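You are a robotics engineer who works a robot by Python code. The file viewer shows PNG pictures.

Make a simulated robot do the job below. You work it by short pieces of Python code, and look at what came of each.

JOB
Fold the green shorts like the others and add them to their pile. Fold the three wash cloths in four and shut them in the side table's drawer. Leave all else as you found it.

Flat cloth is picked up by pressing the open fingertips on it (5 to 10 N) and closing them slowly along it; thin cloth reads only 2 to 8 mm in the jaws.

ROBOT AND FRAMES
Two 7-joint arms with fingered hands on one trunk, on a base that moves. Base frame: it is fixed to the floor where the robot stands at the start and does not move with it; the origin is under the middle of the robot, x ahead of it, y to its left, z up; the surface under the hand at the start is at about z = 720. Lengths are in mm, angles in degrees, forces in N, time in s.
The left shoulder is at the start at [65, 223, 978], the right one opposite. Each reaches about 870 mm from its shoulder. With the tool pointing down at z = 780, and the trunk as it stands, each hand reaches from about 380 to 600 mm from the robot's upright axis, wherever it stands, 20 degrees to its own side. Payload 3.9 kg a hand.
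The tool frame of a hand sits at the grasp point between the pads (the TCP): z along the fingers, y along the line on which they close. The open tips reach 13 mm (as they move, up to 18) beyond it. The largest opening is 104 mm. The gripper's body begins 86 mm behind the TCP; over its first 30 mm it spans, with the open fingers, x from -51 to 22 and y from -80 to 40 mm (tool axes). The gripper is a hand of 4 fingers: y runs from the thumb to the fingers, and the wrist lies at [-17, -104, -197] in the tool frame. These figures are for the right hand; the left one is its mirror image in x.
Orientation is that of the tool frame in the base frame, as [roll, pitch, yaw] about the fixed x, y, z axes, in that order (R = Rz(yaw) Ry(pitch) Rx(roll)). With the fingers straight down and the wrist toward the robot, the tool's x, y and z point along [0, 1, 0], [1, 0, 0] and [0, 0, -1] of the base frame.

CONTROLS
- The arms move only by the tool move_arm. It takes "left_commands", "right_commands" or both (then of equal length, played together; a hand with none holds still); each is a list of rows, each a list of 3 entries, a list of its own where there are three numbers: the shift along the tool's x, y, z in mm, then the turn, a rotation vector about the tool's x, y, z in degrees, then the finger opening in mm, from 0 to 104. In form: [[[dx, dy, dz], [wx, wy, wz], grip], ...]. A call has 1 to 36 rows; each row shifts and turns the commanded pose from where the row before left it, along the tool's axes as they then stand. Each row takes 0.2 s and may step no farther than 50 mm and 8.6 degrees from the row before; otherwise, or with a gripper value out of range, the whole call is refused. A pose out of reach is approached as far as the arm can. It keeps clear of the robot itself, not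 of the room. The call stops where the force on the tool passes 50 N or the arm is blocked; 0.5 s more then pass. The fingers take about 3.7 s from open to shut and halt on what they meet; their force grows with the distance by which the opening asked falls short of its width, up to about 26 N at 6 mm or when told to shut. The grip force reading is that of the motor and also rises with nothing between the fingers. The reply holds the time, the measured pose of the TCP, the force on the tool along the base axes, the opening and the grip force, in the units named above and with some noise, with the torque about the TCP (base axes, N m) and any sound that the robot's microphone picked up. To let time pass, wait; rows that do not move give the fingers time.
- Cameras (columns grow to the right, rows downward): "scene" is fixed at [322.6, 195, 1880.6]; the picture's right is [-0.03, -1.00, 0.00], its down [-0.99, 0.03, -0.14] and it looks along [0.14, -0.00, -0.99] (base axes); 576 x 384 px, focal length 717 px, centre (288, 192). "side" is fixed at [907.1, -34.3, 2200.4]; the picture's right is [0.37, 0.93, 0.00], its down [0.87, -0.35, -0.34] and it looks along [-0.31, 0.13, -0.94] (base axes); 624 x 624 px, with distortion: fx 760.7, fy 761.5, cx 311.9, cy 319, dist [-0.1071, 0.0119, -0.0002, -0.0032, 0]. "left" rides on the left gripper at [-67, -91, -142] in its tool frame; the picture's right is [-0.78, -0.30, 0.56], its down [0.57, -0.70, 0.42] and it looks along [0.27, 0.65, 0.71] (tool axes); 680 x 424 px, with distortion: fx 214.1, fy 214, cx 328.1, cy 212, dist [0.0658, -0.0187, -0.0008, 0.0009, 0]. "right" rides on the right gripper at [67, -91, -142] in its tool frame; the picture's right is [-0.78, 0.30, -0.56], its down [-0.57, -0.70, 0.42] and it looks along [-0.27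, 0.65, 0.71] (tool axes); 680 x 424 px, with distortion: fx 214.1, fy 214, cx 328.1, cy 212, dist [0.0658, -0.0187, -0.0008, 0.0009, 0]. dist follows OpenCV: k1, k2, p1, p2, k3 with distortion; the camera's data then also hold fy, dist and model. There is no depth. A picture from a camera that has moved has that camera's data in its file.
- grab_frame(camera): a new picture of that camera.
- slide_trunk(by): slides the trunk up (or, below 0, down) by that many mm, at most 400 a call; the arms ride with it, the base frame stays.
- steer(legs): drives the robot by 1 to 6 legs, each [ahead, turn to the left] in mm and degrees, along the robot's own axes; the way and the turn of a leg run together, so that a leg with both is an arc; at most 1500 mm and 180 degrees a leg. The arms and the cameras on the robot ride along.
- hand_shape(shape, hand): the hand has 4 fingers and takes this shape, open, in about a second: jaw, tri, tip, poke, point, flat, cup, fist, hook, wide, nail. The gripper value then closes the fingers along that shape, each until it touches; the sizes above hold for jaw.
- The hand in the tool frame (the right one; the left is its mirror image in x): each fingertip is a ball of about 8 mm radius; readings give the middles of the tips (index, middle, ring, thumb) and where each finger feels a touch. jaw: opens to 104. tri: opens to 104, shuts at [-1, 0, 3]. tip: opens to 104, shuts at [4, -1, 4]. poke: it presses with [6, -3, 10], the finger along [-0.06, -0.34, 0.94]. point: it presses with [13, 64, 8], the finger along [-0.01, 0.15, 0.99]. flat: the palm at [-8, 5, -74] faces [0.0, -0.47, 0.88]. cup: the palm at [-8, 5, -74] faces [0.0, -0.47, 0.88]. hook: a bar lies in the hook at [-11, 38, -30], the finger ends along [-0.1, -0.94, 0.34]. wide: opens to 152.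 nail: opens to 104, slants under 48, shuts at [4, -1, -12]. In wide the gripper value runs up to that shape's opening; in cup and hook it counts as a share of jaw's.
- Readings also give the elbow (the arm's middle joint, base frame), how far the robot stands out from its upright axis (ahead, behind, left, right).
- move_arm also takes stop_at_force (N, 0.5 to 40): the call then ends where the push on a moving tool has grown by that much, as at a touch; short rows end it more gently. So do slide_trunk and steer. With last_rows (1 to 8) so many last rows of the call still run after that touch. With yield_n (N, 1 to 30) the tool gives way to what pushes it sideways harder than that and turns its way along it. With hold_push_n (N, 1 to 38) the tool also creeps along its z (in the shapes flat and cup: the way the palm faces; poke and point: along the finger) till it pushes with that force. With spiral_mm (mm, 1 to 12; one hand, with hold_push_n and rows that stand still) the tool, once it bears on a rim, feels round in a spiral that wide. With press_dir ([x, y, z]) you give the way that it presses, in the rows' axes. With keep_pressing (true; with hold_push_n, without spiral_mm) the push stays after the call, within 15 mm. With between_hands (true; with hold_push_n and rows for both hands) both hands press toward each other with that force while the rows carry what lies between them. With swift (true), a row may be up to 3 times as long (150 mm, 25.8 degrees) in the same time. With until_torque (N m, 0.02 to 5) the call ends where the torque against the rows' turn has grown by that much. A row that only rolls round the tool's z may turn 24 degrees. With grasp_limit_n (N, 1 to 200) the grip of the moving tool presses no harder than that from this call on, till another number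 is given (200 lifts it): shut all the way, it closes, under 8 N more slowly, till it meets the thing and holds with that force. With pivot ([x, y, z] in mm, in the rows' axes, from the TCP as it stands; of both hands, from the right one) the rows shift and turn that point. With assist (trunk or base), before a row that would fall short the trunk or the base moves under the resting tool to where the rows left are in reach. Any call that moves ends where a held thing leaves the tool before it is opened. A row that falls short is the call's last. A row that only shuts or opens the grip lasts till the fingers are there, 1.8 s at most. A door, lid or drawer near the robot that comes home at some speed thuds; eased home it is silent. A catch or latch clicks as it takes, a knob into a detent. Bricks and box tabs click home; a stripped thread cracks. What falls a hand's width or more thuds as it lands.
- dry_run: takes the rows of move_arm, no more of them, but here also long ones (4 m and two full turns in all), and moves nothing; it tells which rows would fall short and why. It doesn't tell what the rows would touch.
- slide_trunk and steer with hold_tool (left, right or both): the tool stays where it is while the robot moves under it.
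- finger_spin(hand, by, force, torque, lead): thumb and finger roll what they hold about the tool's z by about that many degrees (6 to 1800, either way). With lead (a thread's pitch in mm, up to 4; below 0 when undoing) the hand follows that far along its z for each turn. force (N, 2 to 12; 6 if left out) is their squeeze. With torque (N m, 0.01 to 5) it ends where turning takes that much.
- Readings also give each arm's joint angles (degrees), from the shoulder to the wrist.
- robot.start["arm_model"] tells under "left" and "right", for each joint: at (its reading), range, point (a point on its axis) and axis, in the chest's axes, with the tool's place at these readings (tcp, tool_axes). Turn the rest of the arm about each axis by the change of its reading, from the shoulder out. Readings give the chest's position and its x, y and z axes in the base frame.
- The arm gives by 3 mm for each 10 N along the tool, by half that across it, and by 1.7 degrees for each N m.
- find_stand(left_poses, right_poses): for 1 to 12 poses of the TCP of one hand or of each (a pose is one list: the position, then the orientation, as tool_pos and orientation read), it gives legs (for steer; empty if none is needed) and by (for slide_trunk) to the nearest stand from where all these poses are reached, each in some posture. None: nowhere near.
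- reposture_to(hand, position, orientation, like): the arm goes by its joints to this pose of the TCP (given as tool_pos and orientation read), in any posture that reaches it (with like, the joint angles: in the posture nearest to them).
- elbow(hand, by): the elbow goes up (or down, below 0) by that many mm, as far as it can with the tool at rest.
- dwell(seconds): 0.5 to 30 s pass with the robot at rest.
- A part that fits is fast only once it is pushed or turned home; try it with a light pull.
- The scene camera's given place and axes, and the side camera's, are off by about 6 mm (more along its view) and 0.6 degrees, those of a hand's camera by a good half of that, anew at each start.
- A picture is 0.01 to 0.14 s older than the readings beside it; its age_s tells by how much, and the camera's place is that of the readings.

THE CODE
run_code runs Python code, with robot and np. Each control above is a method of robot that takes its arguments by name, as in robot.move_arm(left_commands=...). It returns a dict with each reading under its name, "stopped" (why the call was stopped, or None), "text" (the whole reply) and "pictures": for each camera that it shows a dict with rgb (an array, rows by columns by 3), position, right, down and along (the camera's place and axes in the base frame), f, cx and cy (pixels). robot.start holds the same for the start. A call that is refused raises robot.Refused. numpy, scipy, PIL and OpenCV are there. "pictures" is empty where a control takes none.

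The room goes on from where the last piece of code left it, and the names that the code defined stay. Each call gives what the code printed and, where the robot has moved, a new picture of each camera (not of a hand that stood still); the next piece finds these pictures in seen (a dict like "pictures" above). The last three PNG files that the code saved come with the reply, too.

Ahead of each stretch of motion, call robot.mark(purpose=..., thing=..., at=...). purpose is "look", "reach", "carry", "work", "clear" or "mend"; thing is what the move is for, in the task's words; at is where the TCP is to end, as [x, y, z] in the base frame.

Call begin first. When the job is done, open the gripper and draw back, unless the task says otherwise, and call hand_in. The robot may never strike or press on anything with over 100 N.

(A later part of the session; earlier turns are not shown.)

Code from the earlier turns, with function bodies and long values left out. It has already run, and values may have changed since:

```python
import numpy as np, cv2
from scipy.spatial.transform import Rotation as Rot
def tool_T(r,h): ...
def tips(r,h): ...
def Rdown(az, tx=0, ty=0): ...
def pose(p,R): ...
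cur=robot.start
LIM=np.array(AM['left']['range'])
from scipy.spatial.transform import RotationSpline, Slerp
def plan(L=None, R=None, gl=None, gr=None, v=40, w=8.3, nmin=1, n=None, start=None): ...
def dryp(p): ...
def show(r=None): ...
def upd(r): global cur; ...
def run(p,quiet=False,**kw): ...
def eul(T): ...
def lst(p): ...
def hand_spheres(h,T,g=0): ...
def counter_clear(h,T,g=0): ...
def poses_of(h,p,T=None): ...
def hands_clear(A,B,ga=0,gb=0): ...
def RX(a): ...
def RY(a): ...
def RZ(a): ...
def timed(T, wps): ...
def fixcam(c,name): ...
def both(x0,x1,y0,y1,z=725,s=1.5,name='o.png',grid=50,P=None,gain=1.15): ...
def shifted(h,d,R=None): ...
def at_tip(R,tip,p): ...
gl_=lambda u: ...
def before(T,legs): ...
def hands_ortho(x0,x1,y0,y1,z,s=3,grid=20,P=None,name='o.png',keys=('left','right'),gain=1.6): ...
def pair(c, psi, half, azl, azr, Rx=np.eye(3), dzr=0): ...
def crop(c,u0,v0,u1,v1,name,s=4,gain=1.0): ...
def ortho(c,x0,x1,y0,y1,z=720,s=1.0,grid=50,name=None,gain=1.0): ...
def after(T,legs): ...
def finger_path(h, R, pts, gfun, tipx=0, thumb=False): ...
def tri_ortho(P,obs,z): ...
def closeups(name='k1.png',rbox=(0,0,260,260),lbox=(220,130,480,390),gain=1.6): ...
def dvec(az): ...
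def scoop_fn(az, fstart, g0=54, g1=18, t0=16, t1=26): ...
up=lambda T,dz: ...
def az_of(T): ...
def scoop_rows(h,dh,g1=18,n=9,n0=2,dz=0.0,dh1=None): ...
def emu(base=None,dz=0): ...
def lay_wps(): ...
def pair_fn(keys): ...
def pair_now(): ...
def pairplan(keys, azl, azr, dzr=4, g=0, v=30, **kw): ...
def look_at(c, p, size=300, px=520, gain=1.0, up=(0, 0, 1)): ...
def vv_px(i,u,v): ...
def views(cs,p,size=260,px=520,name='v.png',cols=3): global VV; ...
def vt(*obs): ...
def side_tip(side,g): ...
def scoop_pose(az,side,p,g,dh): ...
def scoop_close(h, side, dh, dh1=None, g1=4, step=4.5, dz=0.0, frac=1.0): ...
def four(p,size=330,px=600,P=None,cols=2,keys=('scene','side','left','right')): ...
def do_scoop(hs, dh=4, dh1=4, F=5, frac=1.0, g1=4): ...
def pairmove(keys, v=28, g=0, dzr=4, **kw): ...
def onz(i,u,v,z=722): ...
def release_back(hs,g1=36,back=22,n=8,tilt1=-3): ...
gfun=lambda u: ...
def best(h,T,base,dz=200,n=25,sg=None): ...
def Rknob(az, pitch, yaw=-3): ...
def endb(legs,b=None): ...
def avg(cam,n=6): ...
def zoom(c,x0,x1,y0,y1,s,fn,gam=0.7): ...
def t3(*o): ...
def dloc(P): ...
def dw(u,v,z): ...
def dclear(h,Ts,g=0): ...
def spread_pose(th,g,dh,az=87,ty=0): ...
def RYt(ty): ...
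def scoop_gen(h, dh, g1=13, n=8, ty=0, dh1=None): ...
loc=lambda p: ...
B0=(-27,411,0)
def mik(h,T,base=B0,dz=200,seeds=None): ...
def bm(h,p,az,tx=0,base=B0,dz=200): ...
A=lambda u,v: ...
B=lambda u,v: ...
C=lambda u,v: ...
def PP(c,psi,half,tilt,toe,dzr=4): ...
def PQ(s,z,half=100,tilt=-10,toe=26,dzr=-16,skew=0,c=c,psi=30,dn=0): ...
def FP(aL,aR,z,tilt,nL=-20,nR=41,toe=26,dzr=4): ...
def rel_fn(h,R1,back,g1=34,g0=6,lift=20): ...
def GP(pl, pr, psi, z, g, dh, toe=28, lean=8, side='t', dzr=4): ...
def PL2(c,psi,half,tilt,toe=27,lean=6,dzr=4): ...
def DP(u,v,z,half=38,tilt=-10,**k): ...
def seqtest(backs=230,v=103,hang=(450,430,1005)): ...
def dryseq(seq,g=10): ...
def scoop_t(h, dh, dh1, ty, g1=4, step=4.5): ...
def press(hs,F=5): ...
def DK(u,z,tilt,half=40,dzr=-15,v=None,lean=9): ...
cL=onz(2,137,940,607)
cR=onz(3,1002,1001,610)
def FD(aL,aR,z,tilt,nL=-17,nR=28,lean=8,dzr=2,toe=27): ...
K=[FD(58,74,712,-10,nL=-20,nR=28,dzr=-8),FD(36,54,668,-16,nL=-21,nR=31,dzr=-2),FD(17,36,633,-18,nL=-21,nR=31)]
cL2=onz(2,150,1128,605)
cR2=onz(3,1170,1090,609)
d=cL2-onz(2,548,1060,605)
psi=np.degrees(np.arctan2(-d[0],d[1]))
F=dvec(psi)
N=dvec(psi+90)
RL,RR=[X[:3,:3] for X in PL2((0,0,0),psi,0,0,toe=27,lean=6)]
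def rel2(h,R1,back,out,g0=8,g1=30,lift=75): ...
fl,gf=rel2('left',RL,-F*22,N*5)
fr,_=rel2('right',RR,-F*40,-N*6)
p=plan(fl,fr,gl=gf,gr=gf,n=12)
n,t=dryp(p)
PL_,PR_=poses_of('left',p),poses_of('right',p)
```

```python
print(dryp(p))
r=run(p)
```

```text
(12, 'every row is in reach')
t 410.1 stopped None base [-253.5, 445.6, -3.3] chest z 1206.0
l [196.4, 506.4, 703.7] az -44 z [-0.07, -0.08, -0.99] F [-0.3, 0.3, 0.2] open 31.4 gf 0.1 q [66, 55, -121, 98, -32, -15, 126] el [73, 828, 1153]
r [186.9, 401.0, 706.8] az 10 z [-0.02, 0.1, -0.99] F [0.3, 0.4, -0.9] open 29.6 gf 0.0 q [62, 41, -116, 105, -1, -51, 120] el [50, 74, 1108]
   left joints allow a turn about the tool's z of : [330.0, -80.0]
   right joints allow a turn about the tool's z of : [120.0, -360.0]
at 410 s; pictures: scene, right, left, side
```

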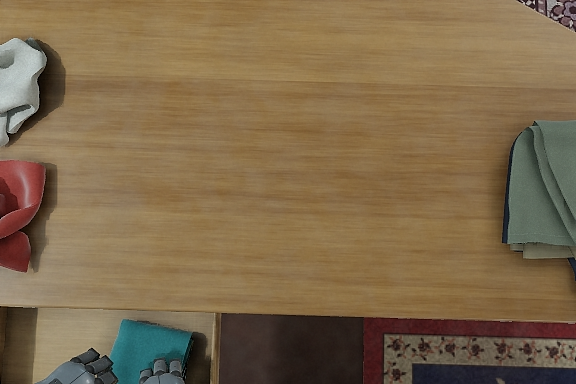

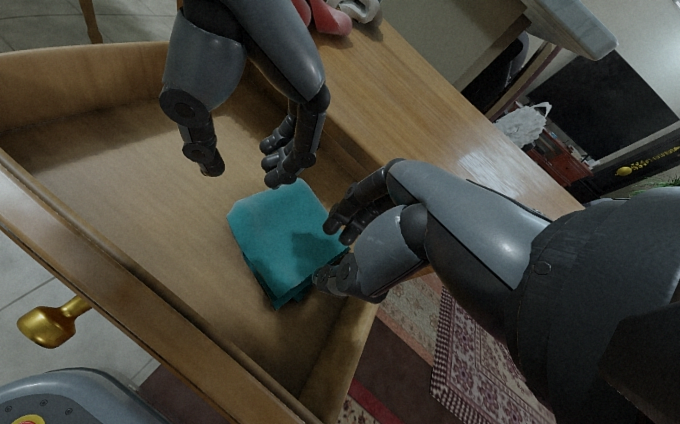

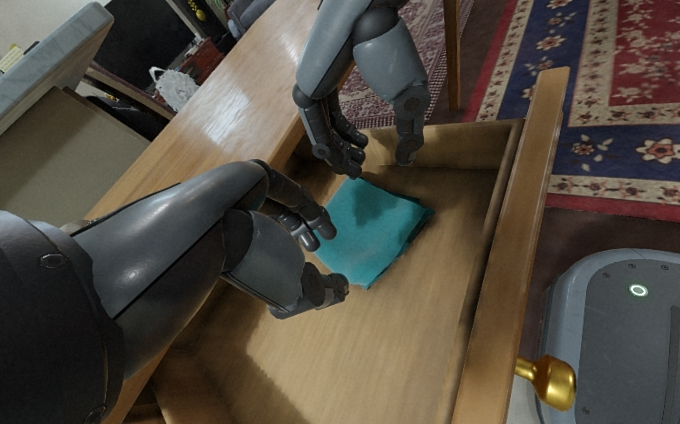

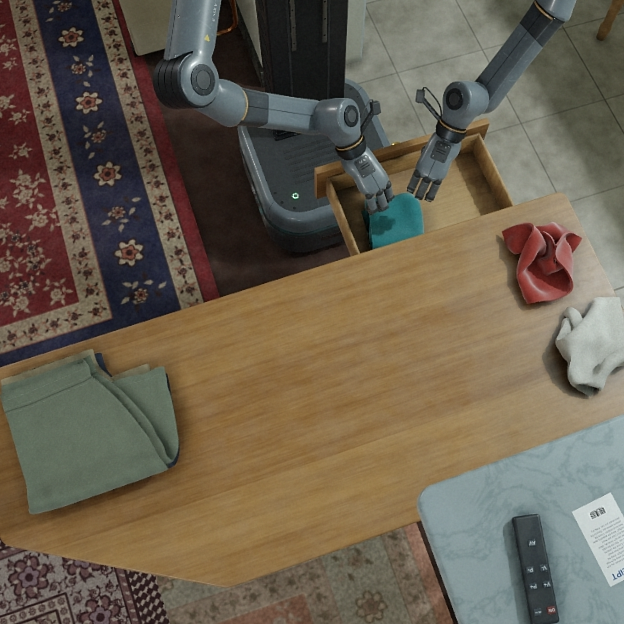

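```python
P={k:avg(k,6) for k in ('scene','side','left','right')}
four(dw(140,110,610),size=260,px=600,P=P)
zoom(P['side'],470,624,190,420,5,'a.png')
zoom(P['scene'],0,110,20,300,4,'b.png')
```

```text
at 410 s; pictures: v.png, a.png, b.png
```

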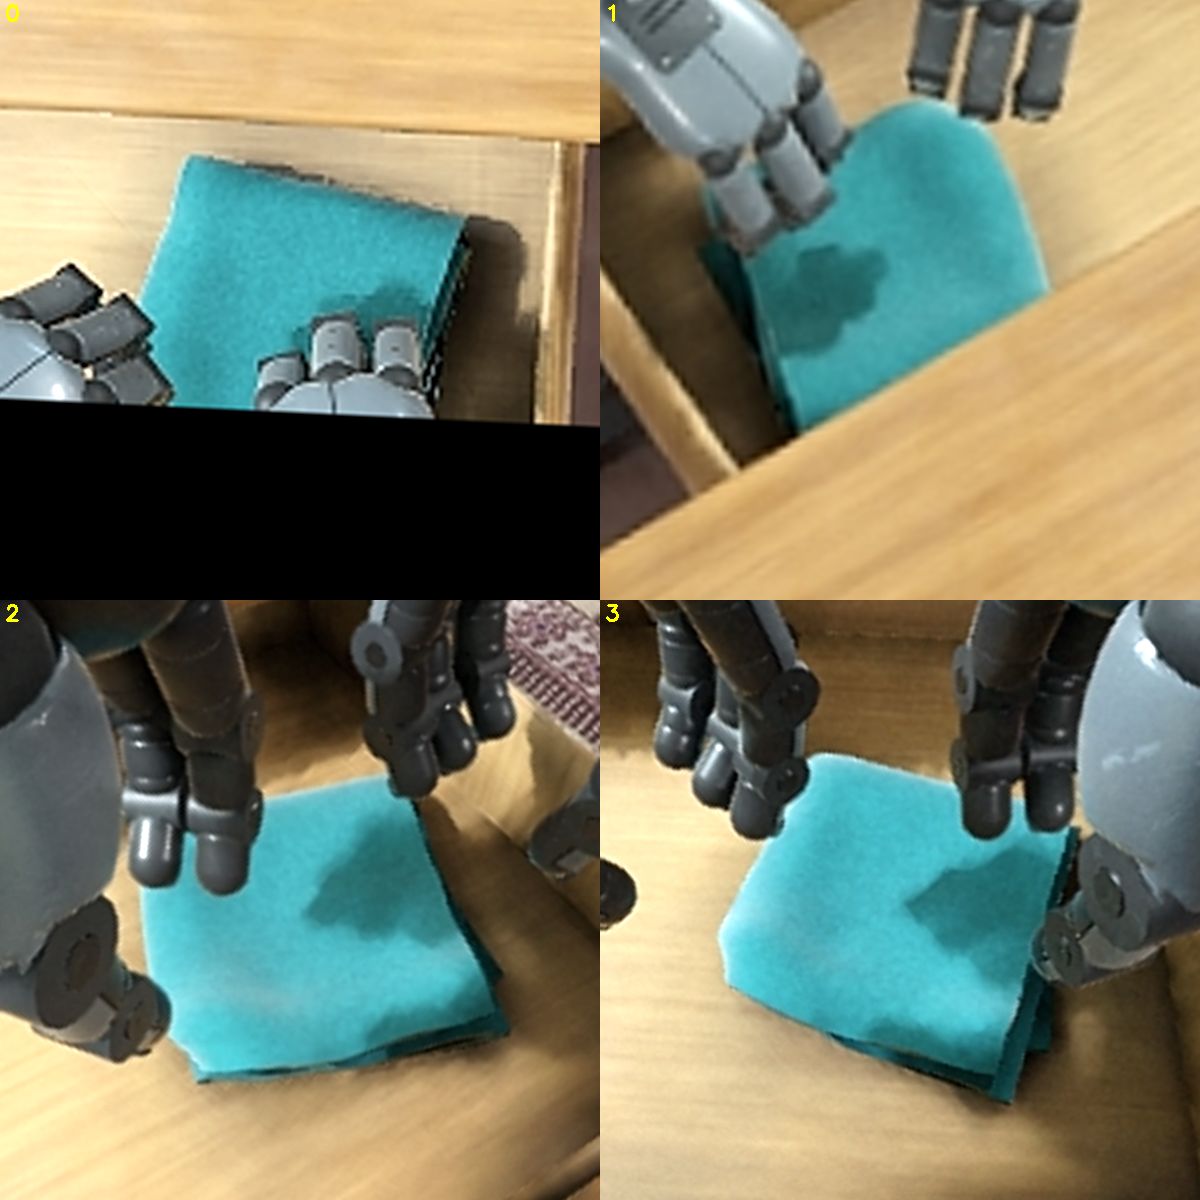

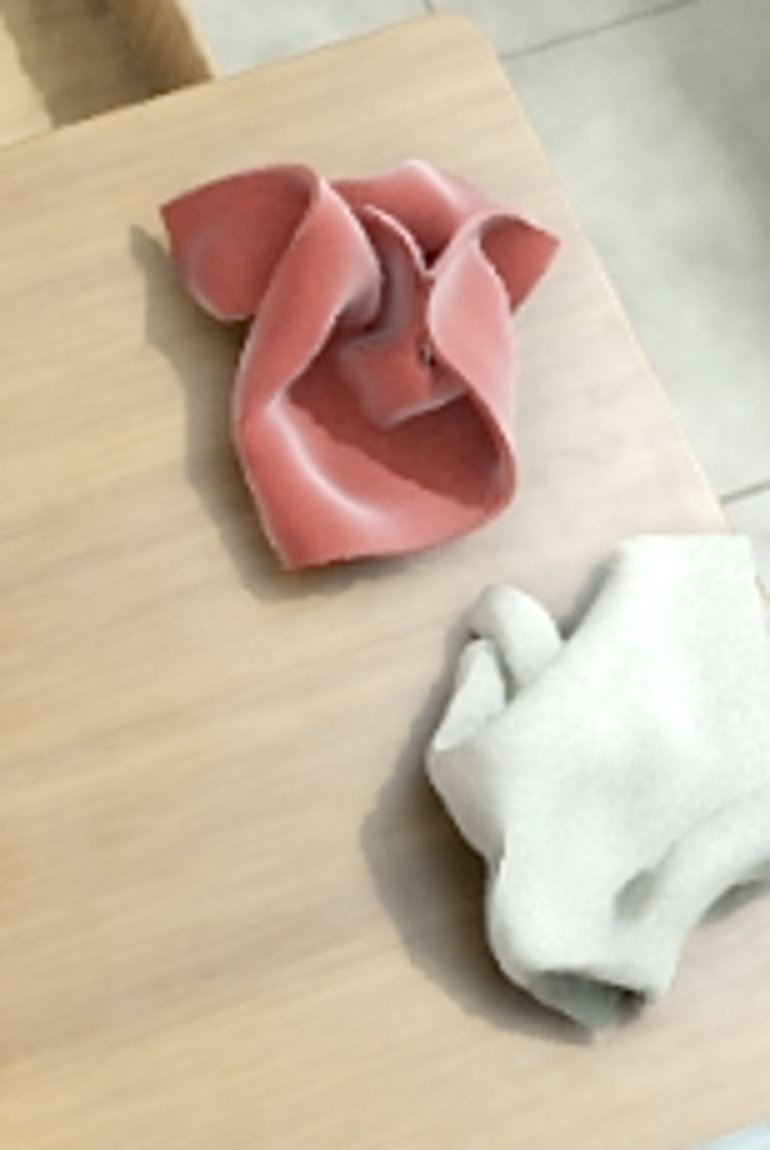

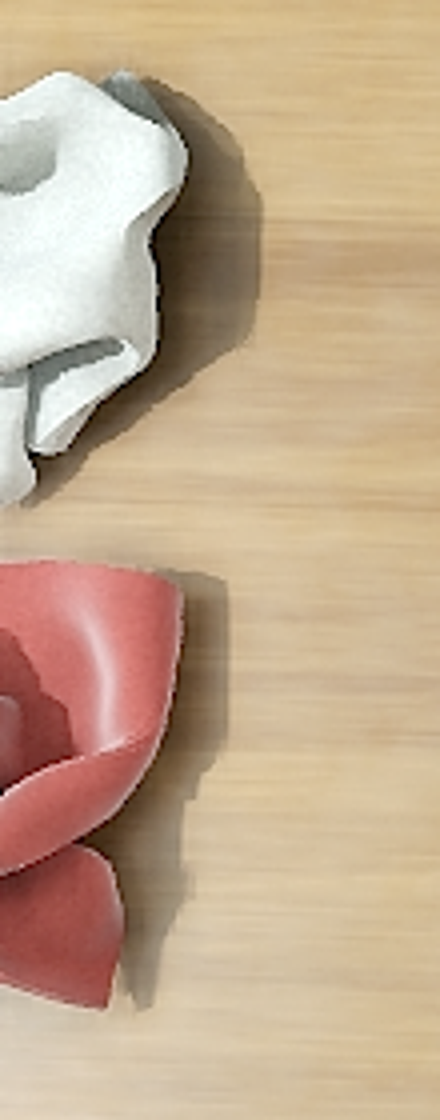

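```python
print(vt((2,495,1015),(3,995,1073)))
print(vt((2,205,1070),(3,728,987)))
print(vt((2,510,1035),(3,1008,1103)))
```

```text
(array([161. , 403.6, 613. ]), array([5.2, 5.2]))
(array([201.3, 508.1, 604.9]), array([2.3, 2.3]))
(array([154.4, 397.4, 599.2]), array([4.8, 4.8]))
at 410 s; pictures: none, as the robot has not moved
```

```python
print(B0,LIM)
four(np.array([475,675,750]),size=300,px=600,P=P)
```

```text
(-27, 411, 0) [[ -66.  170.]
 [ -23.  147.]
 [-147.  147.]
 [   2.  144.]
 [-164.  164.]
 [-115.  115.]
 [-172.  172.]]
at 410 s; pictures: v.png
```

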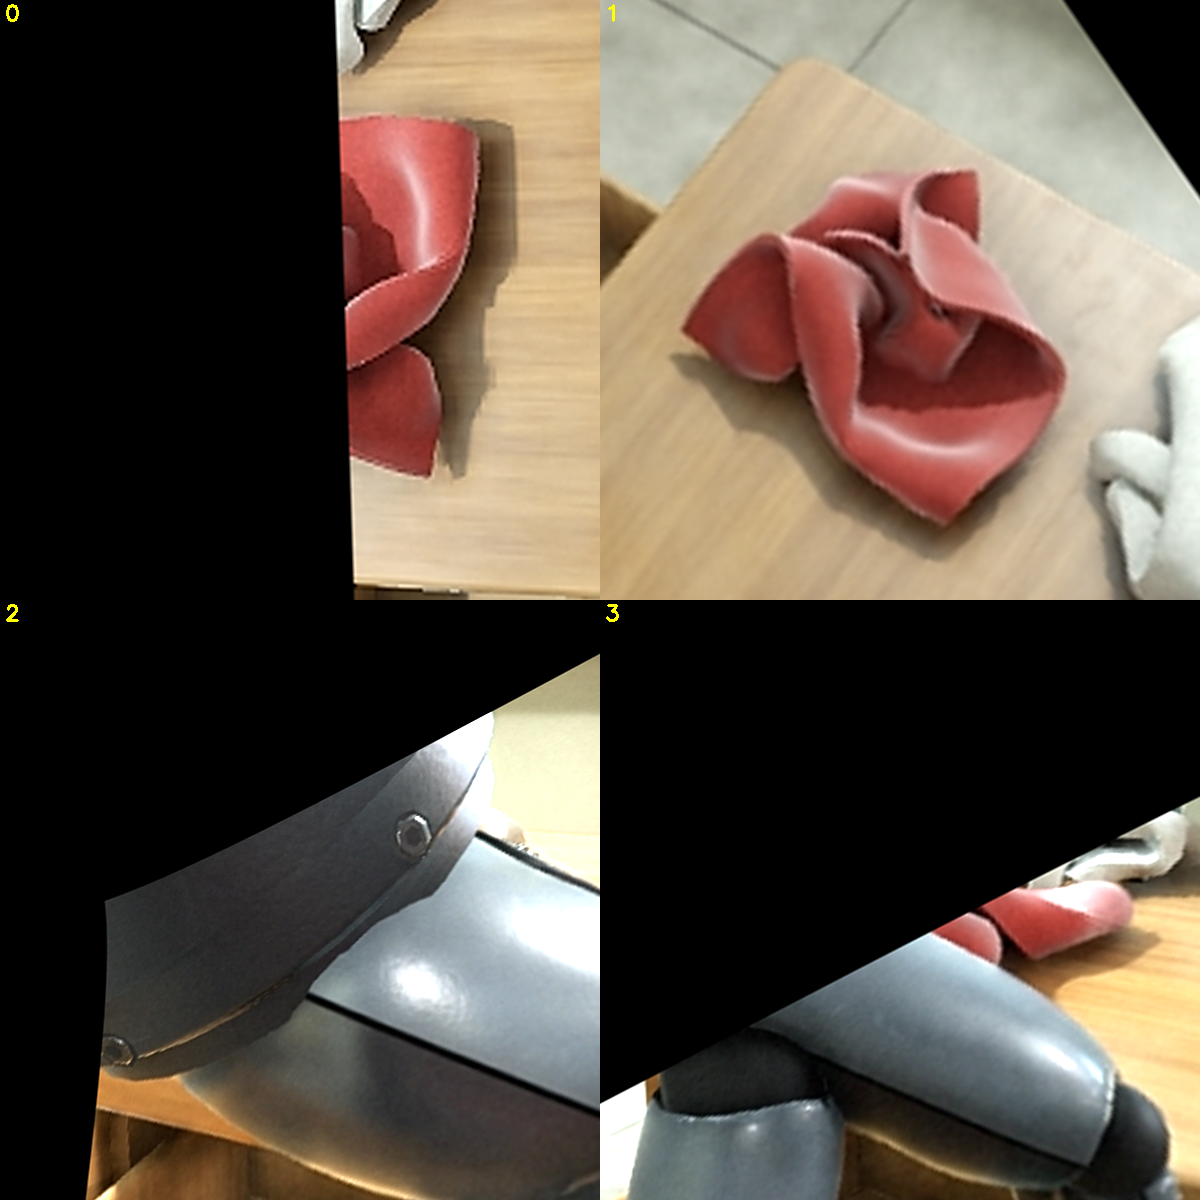

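```python
print('A',vt((0,432,477),(1,683,330)))
print('D',vt((0,478,132),(1,945,523)))
print('kink',vt((0,450,258),(1,845,448)))
print('A2',vt((0,425,352),(1,775,381)))
four(np.array([400,630,740]),size=150,px=600,P=P,keys=('scene','side'))
import shutil;shutil.copy('v.png','a.png')
four(np.array([535,610,740]),size=150,px=600,P=P,keys=('scene','side'))
for base in [(-27,411,0),(-27,440,0),(-27,470,5)]:
    print(base,bm('right',(392,626,730),45,base=base,dz=226),bm('left',(548,594,730),-45,base=base,dz=226))
```

```text
A (array([386.2, 611. , 735.6]), array([0.2, 0.2]))
D (array([555.2, 583.6, 741.2]), array([0., 0.]))
kink (array([492.8, 595.9, 741.9]), array([2.4, 2.4]))
A2 (array([446.1, 606.3, 750.1]), array([2.4, 2.4]))
(-27, 411, 0) (32, [58, 9, -100, 84, 17, -48, 74]) (54, [15, 31, -26, 90, 47, -55, -22])
(-27, 440, 0) (37, [57, 14, -99, 89, 15, -49, 74]) (53, [17, 30, -31, 91, 45, -54, -17])
(-27, 470, 5) (47, [41, 24, -86, 97, 9, -54, 62]) (57, [31, 34, -52, 87, 48, -45, -4])
at 410 s; pictures: a.png, v.png
```

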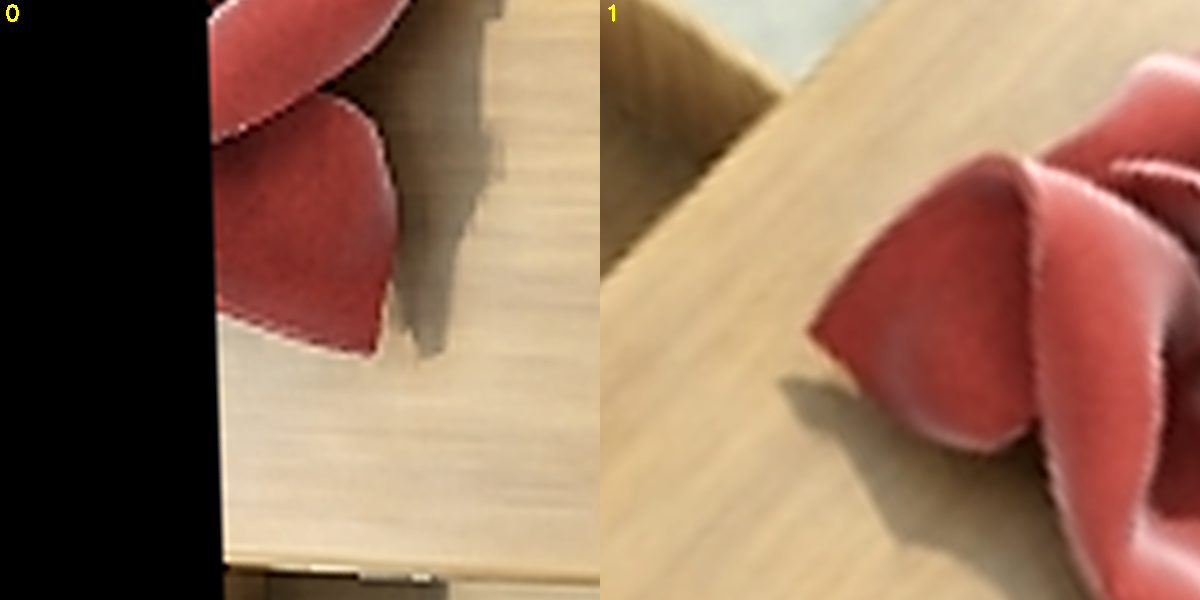

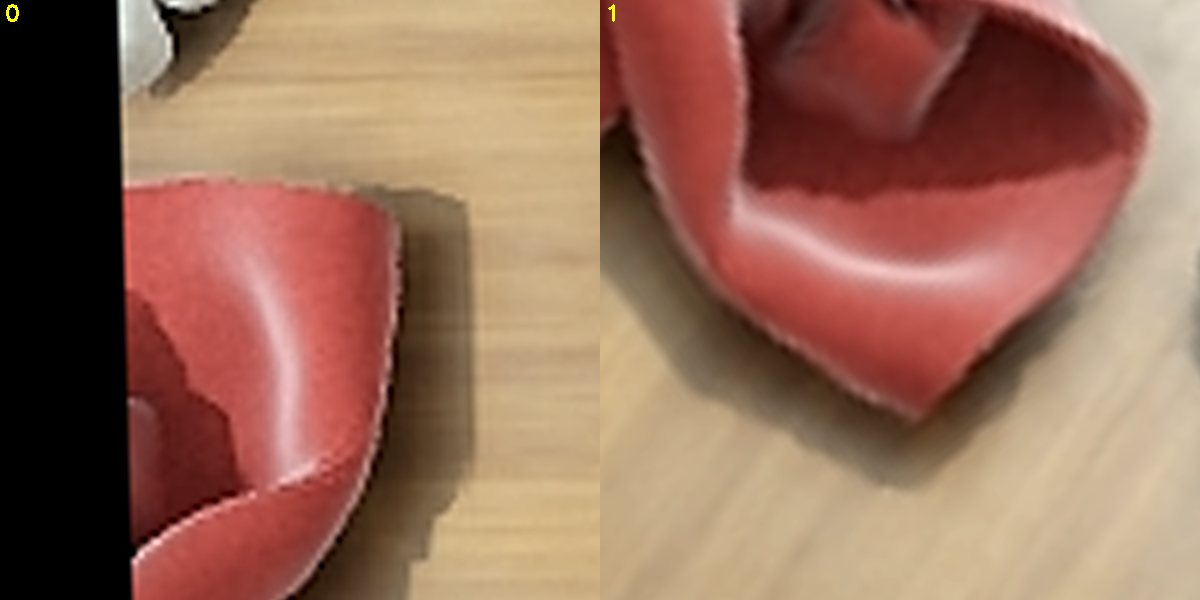

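```python
A=np.array([386.2,611,0]);Dc=np.array([555.2,583.6,0])
legs=[[226,3.3]];b1=tuple(endb(legs));print(b1)
for azl in (-55,-65,-75):
  for azr in (45,55):
    TR=scoop_pose(azr,'t',A+42*dvec(47)-55*dvec(azr)+[0,0,732],38,12)
    TL=scoop_pose(azl,'f',Dc+42*dvec(135)+58*dvec(azl)+[0,0,730],42,6)
    print(azl,azr,round(hands_clear(TL,TR,42,38)),mik('left',TL,b1,226),mik('right',TR,b1,226))
for c in [(455,235),(470,250)]:
  for k,(f,z,t) in enumerate([(0,1005,-10),(140,865,-10),(10,745,-20)]):
    a,b=PP(np.r_[np.array(c)+f*dvec(30)[:2],z],30,103,t,26)
    print(c,k,mik('left',a,b1,226),mik('right',b,b1,226))
```

```text
(np.float64(-27.62493029616013), np.float64(439.0934661859017), np.float64(0.0))
-55 45 17 (55, [21, 32, -33, 89, 52, -60, -25]) (43, [50, 20, -99, 91, -12, -44, 88])
-55 55 12 (55, [21, 32, -33, 89, 52, -60, -25]) (45, [51, 22, -99, 90, -10, -33, 81])
-65 45 23 (56, [26, 37, -39, 88, 63, -59, -34]) (43, [50, 20, -99, 91, -12, -44, 88])
-65 55 20 (56, [26, 37, -39, 88, 63, -59, -34]) (45, [51, 22, -99, 90, -10, -33, 81])
-75 45 33 (58, [33, 42, -47, 86, 75, -57, -44]) (43, [50, 20, -99, 91, -12, -44, 88])
-75 55 30 (58, [33, 42, -47, 86, 75, -57, -44]) (45, [51, 22, -99, 90, -10, -33, 81])
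(455, 235) 0 (-99,) (26, [13, 89, -12, 118, 109, -48, -33])
(455, 235) 1 (28, [27, 5, -53, 94, -18, -87, 62]) (57, [30, 44, -24, 87, 75, -58, -39])
(455, 235) 2 (26, [26, 3, -82, 80, -30, -89, 92]) (50, [13, 66, -37, 94, 114, -27, -74])
(470, 250) 0 (-99,) (28, [15, 75, -8, 116, 96, -58, -28])
(470, 250) 1 (30, [27, 7, -51, 94, -17, -85, 61]) (60, [35, 45, -30, 84, 77, -55, -37])
(470, 250) 2 (29, [25, 6, -80, 81, -30, -86, 90]) (51, [17, 64, -42, 93, 113, -25, -71])
at 410 s; pictures: none, as the robot has not moved
```

```python
def m1(*a,**k): return mik(*a,**k)[0]
for base in [(-27,411,0),(-27,440,0),(-40,400,0),(-27,411,-8)]:
  for c in [(505,175),(470,200),(465,235)]:
    out=[]
    for dz in (226,280):
      a,b=PP(np.r_[c,995],30,103,-10,26);out+=[m1('left',a,base,dz),m1('right',b,base,dz)]
    cc=np.array(c)+np.array([20,5])
    near=cc+126*dvec(120)[:2];far=near+128*dvec(30)[:2]
    a,b=GP(far-12*dvec(30)[:2]+12*dvec(120)[:2],near+12*dvec(30)[:2]+12*dvec(120)[:2],-60,732,42,9.5,toe=27,lean=6)
    print(base,c,out,'strip',near.round(),far.round(),m1('left',a,base,226),m1('right',b,base,226))
```

```text
(-27, 411, 0) (505, 175) [33, 40, 36, 42] strip [462. 289.] [573. 353.] 36 41
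(-27, 411, 0) (470, 200) [7, 30, 27, 32] strip [427. 314.] [538. 378.] 49 38
(-27, 411, 0) (465, 235) [-99, 25, 21, 28] strip [422. 349.] [533. 413.] 54 35
(-27, 440, 0) (505, 175) [36, 45, 33, 46] strip [462. 289.] [573. 353.] 29 43
(-27, 440, 0) (470, 200) [5, 34, 32, 35] strip [427. 314.] [538. 378.] 45 41
(-27, 440, 0) (465, 235) [7, 28, 25, 30] strip [422. 349.] [533. 413.] 50 38
(-40, 400, 0) (505, 175) [33, 42, 36, 44] strip [462. 289.] [573. 353.] 33 40
(-40, 400, 0) (470, 200) [24, 31, 27, 33] strip [427. 314.] [538. 378.] 48 37
(-40, 400, 0) (465, 235) [9, 27, 21, 30] strip [422. 349.] [533. 413.] 53 34
(-27, 411, -8) (505, 175) [8, 46, 30, 48] strip [462. 289.] [573. 353.] 52 40
(-27, 411, -8) (470, 200) [-99, 36, 13, 38] strip [427. 314.] [538. 378.] 60 37
(-27, 411, -8) (465, 235) [-99, 32, 14, 34] strip [422. 349.] [533. 413.] 63 34
at 410 s; pictures: none, as the robot has not moved
```

```python
azl,azr=-70,47
TR=scoop_pose(azr,'t',A+42*dvec(47)-55*dvec(azr)+[0,0,732],38,12)
TL=scoop_pose(azl,'f',Dc+42*dvec(135)+58*dvec(azl)+[0,0,730],42,6)
HR=pose(TR[:3,3]-40*dvec(47)+[0,0,70],TR[:3,:3]);HL=pose(TL[:3,3]+25*dvec(-70)+[0,0,85],TL[:3,:3])
print(HR[:3,3],HL[:3,3],hands_clear(HL,HR,42,38))
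a0=tool_T(cur,'left');b0=tool_T(cur,'right')
hl=before(HL,legs);hr=before(HR,legs);print(hl[:3,3],hr[:3,3])
def mid(T0,T1,u,p): return pose(p,Slerp([0,1],Rot.from_matrix([T0[:3,:3],T1[:3,:3]]))(u).as_matrix())
fl=timed(a0,[(0.4,mid(a0,hl,0.4,(235,550,785))),(1,hl)])
fr=timed(b0,[(0.45,mid(b0,hr,0.4,(160,455,775))),(1,hr)])
p=plan(fl,fr,42,38,v=36)
print(dryp(p))
Ls=poses_of('left',p);Rs=poses_of('right',p)
print([round(hands_clear(x,y,42,38)) for x,y in zip(Ls,Rs)],dclear('left',Ls,42),dclear('right',Rs,38))
```

```text
[368.2 591.7 811. ] [544.1 562.2 820.9] 63.52365470541041
[324.4 535.6 820.9] [150.5 575.2 811. ]
(9, 'every row is in reach')
[38, 44, 48, 50, 54, 61, 68, 62, 64] {'top': 59, 'rwall': 158, 'lwall': 157, 'front': 78, 'panel': 75} {'top': 78, 'rwall': 60, 'lwall': 170, 'front': 63, 'panel': 57}
at 410 s; pictures: scene, side
```

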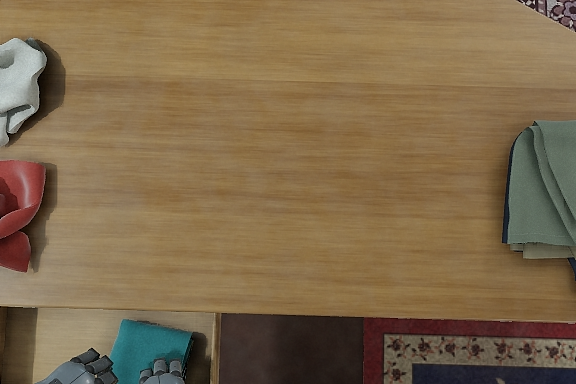

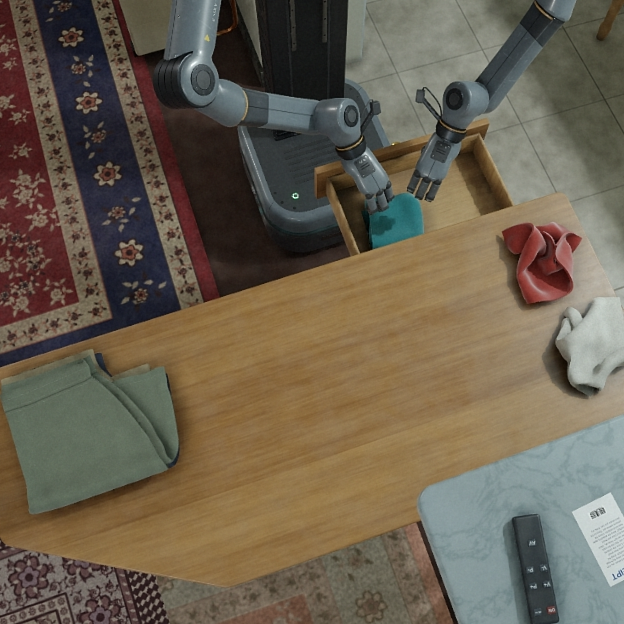

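```python
robot.mark(purpose='reach',thing='red wash cloth',at=lst(HL[:3,3]))
r=run(p,quiet=True);print(r['stopped'])
r=robot.steer(legs=legs);upd(r);show()
P={k:avg(k,4) for k in ('scene','side','left','right')}
four(np.array([460,610,740]),size=300,px=600,P=P)
```

```text
None
t 414.7 stopped None base [-25.7, 435.1, -0.3] chest z 1206.3
l [547.3, 560.5, 819.6] az -70 z [-0.03, 0.07, -1.0] F [0.0, 0.2, 0.4] open 41.8 gf 0.0 q [80, 56, -115, 79, -30, 28, 106] el [302, 820, 1218]
r [371.2, 590.9, 809.7] az 47 z [0.17, 0.18, -0.97] F [0.2, 0.1, -0.9] open 36.2 gf 0.0 q [74, 26, -114, 109, -6, -50, 107] el [339, 174, 1139]
at 415 s; pictures: scene, right, left, side, v.png
```

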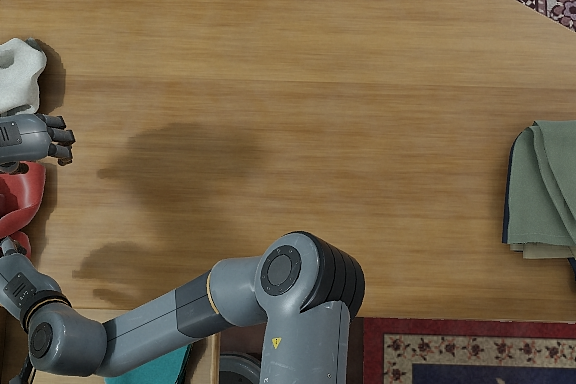

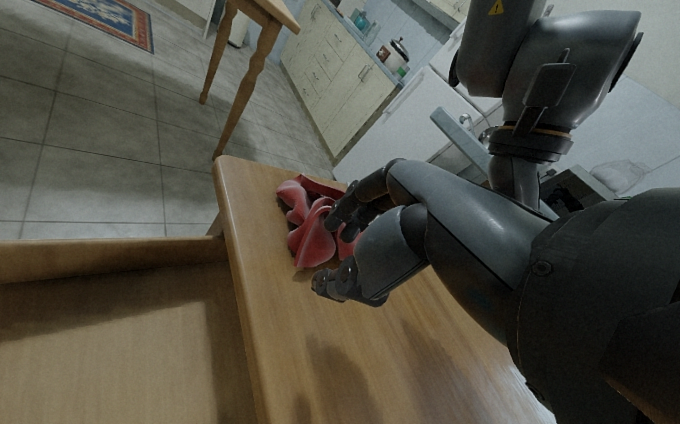

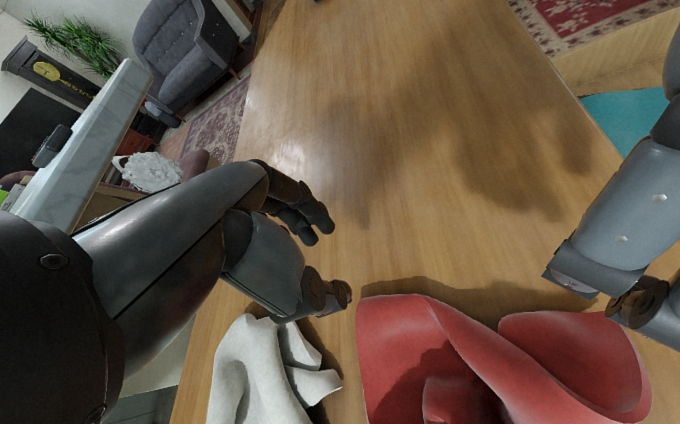

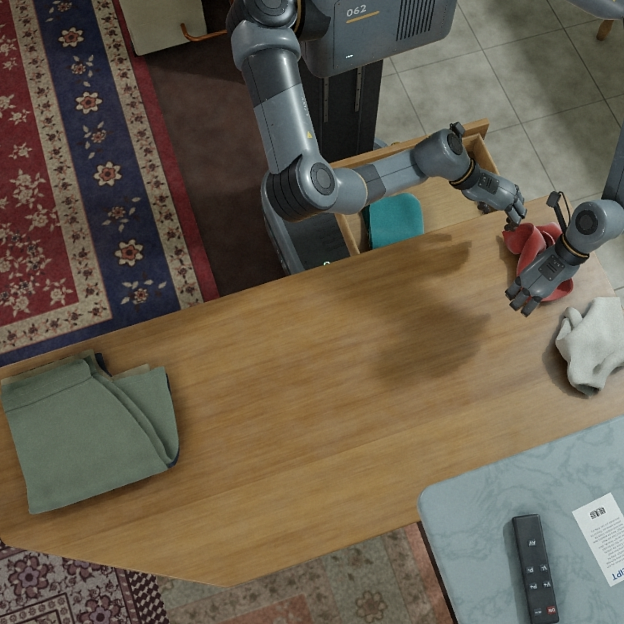

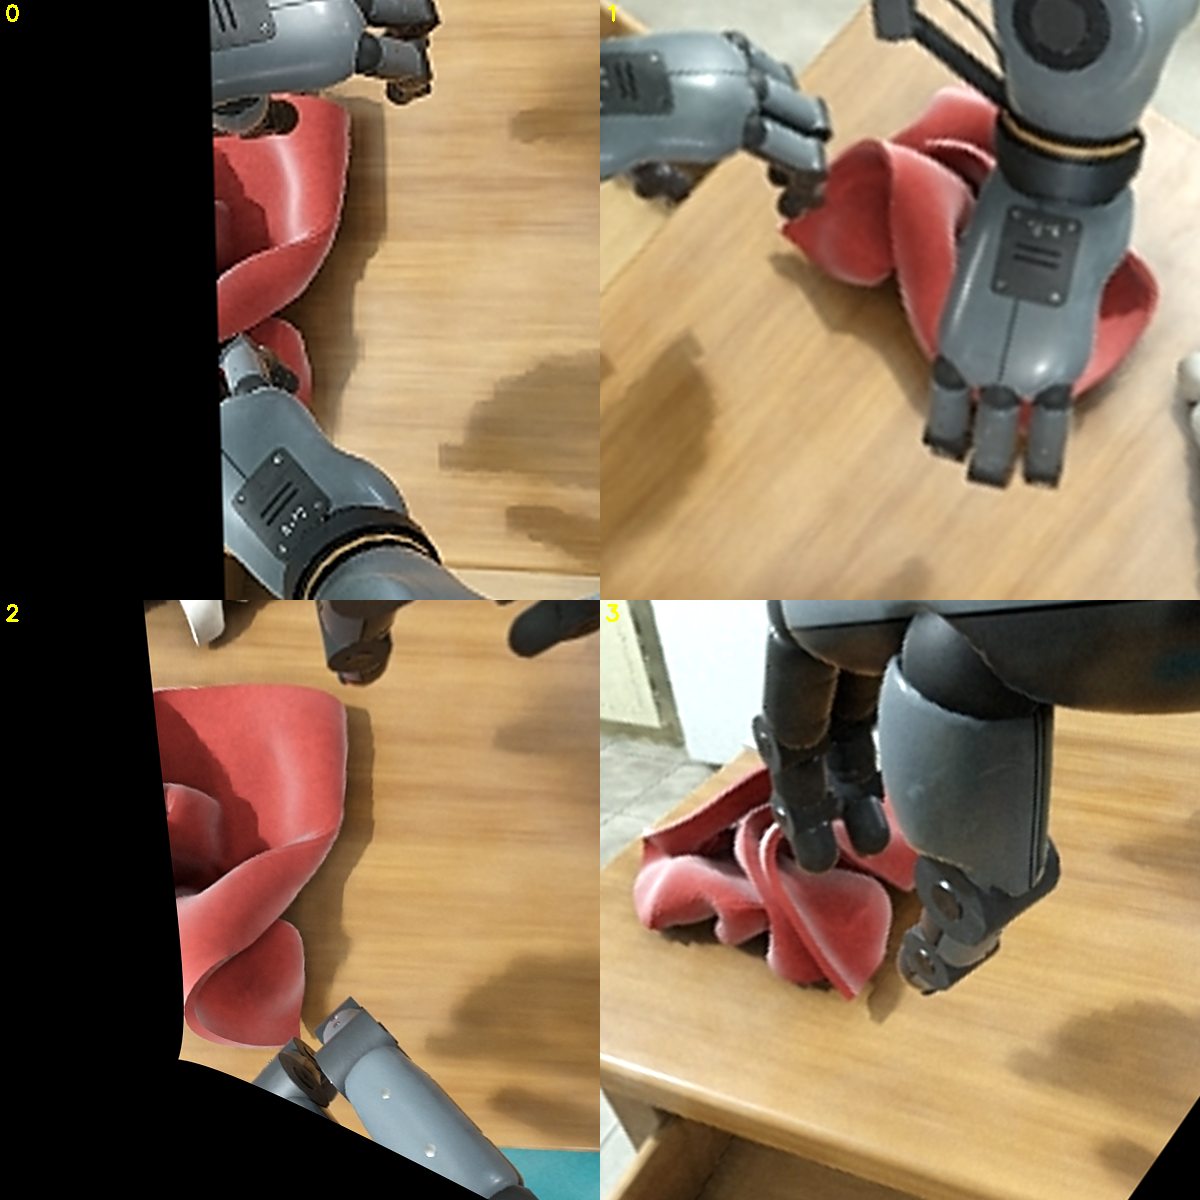

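```python
print('A',vt((3,851,998),(1,779,230)),vt((3,851,998),(2,301,1044)),onz(3,851,998,737),onz(2,301,1044,735))
print('D',vt((2,345,706),(0,350,112)),onz(2,345,706,741),onz(0,350,112,741))
print('arch',vt((2,186,1000),(1,880,140)))
print('A2',vt((2,295,925),(3,885,890),(1,878,285)))
print('band',vt((2,275,920),(0,262,318)))
# draw planned tips
def draw_tips(h,T,g,img='v.png'):
    pass
four(np.array([405,625,745]),size=170,px=600,P=P,keys=('side','left','right'),cols=3)
```

```text
A (array([388.2, 609. , 744. ]), array([2., 2.])) (array([389.2, 610.3, 744. ]), array([0.8, 0.8])) [394.8 613.5 737. ] [386.7 609.4 735. ]
D (array([556.5, 586. , 736.7]), array([2.5, 2.5])) [557.  587.5 741. ] [553.4 583.1 741. ]
arch (array([421.9, 651.1, 802.4]), array([1.5, 1.5]))
A2 (array([448.9, 611.2, 751.3]), array([1.5, 3.9, 5. ]))
band (array([450.1, 621.7, 762. ]), array([0.7, 0.7]))
at 415 s; pictures: v.png
```

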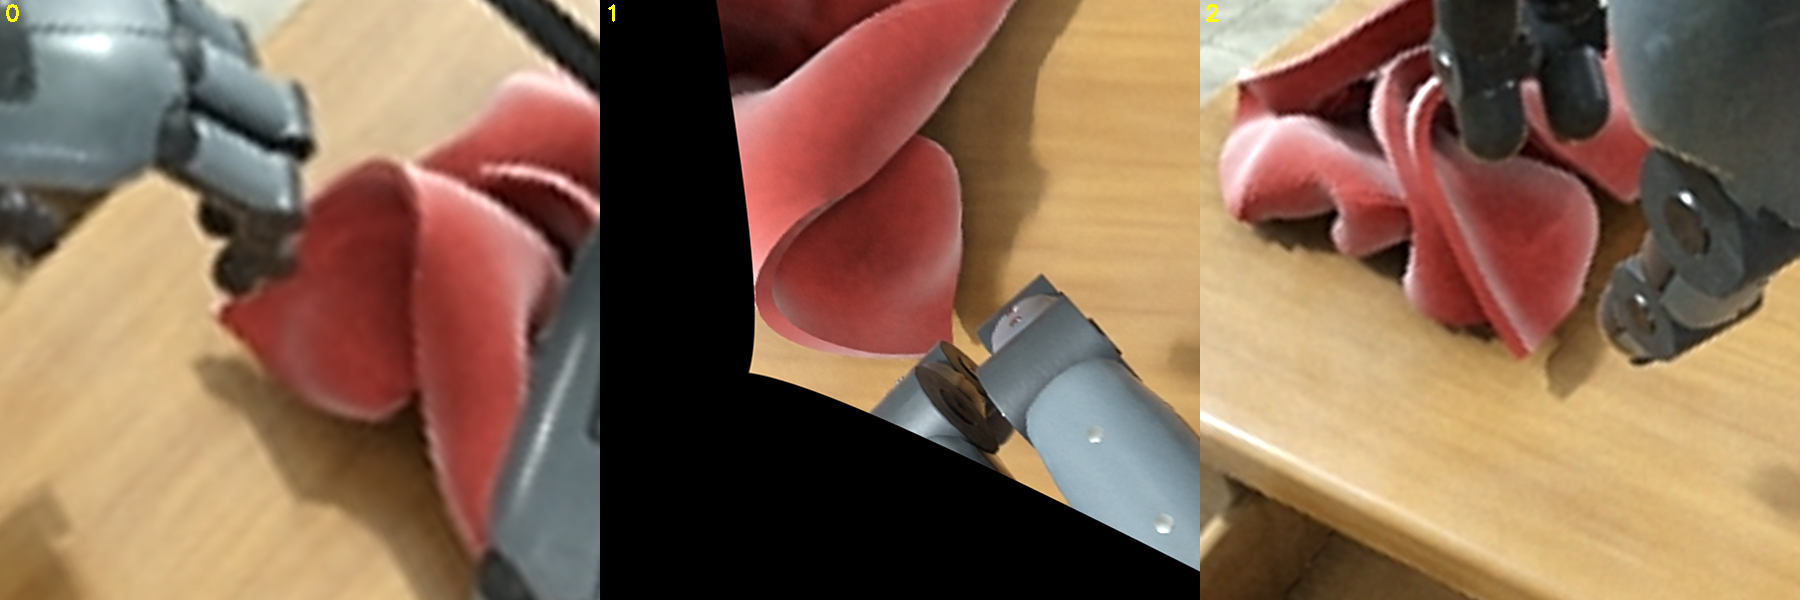

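```python
A=np.array([390,610.5,0]);Dc=np.array([556.5,586,0])
azl,azr=-70,38
TR=scoop_pose(azr,'t',A+40*dvec(33)-58*dvec(azr)+[0,0,736],42,10)
TL=scoop_pose(azl,'f',Dc+42*dvec(128)+58*dvec(azl)+[0,0,734],42,6)
print(TR[:3,3],TL[:3,3],hands_clear(TL,TR,42,42))
C1=np.array([485,195,0.])
def HK(f,z,tilt,half=103,dzr=4,toe=26,psi=30): return PP(C1+f*dvec(psi)+[0,0,z],psi,half,tilt,toe,dzr)
k1=(pose((540,590,800),Rdown(-62,0)),pose((412,570,805),Rdown(32,-8)))
k2=(pose((520,540,880),Rdown(-42,-3)),pose((440,385,884),Rdown(26,-8)))
k3=PP((490,320,960),2,98,-8,27)
k4=HK(0,1000,-10)
for k in (k1,k2,k3,k4): print(round(hands_clear(*k)),np.linalg.norm(k[0][:3,3]-k[1][:3,3]).round())
print(dryseq([(TL,TR),k1,k2,k3,k4,HK(140,865,-10),HK(10,745,-20)]))
```

```text
[400.7 614.4 744. ] [540.7 591.5 739.9] 31.776321133834756
43 130.0
110 174.0
119 196.0
125 206.0
every row is in reach
at 415 s; pictures: scene, side
```

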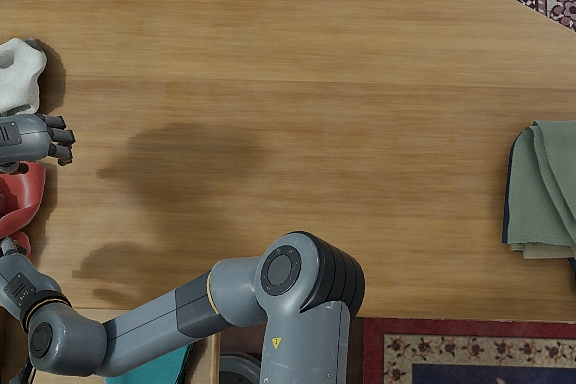

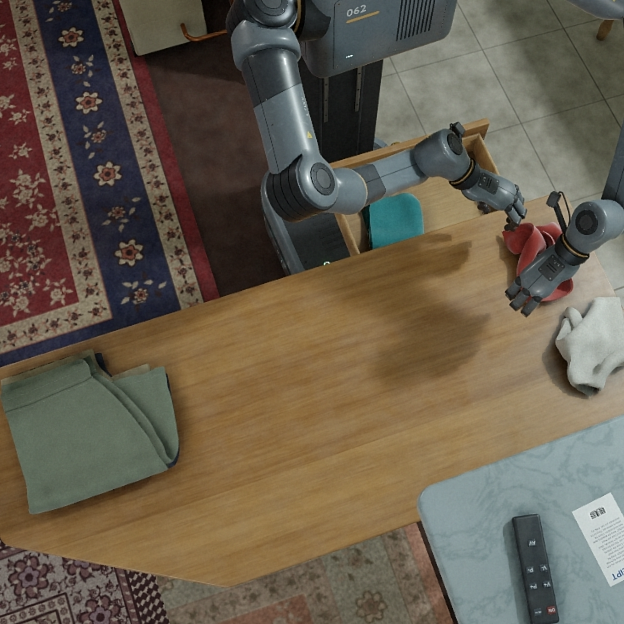

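```python
a0=tool_T(cur,'left');b0=tool_T(cur,'right')
fl=timed(a0,[(0.55,pose(TL[:3,3]+[1,-6,30],TL[:3,:3])),(1,TL)])
fr=timed(b0,[(0.55,pose(TR[:3,3]+[-11,-20,26],TR[:3,:3])),(1,TR)])
p=plan(fl,fr,42,42,v=20);print(dryp(p))
robot.mark(purpose='reach',thing='red wash cloth',at=lst(TL[:3,3]))
r=run(p)
P={k:avg(k,3) for k in ('scene','side','left','right')}
four(np.array([470,615,740]),size=260,px=600,P=P)
for h in ('left','right'): print(tips(cur,h).round())
```

```text
(7, 'every row is in reach')
t 416.5 stopped None base [-25.8, 435.1, -0.3] chest z 1205.9
l [540.4, 591.8, 740.4] az -70 z [-0.02, 0.07, -1.0] F [-0.2, 0.1, 0.6] open 41.8 gf 0.0 q [67, 52, -110, 70, -27, 27, 93] el [291, 823, 1156]
r [399.8, 614.3, 744.6] az 38 z [0.15, 0.12, -0.98] F [0.4, 0.2, -0.5] open 41.3 gf 0.1 q [68, 15, -114, 91, -1, -51, 108] el [324, 219, 1091]
   left joints allow a turn about the tool's z of : [60.0, -210.0]
   right joints allow a turn about the tool's z of : [80.0, -140.0]
[[542. 563. 734.]
 [560. 569. 735.]
 [581. 575. 738.]
 [531. 620. 740.]]
[[417. 640. 746.]
 [429. 622. 746.]
 [442. 606. 750.]
 [377. 596. 736.]]
at 416 s; pictures: scene, right, left, side, v.png
```

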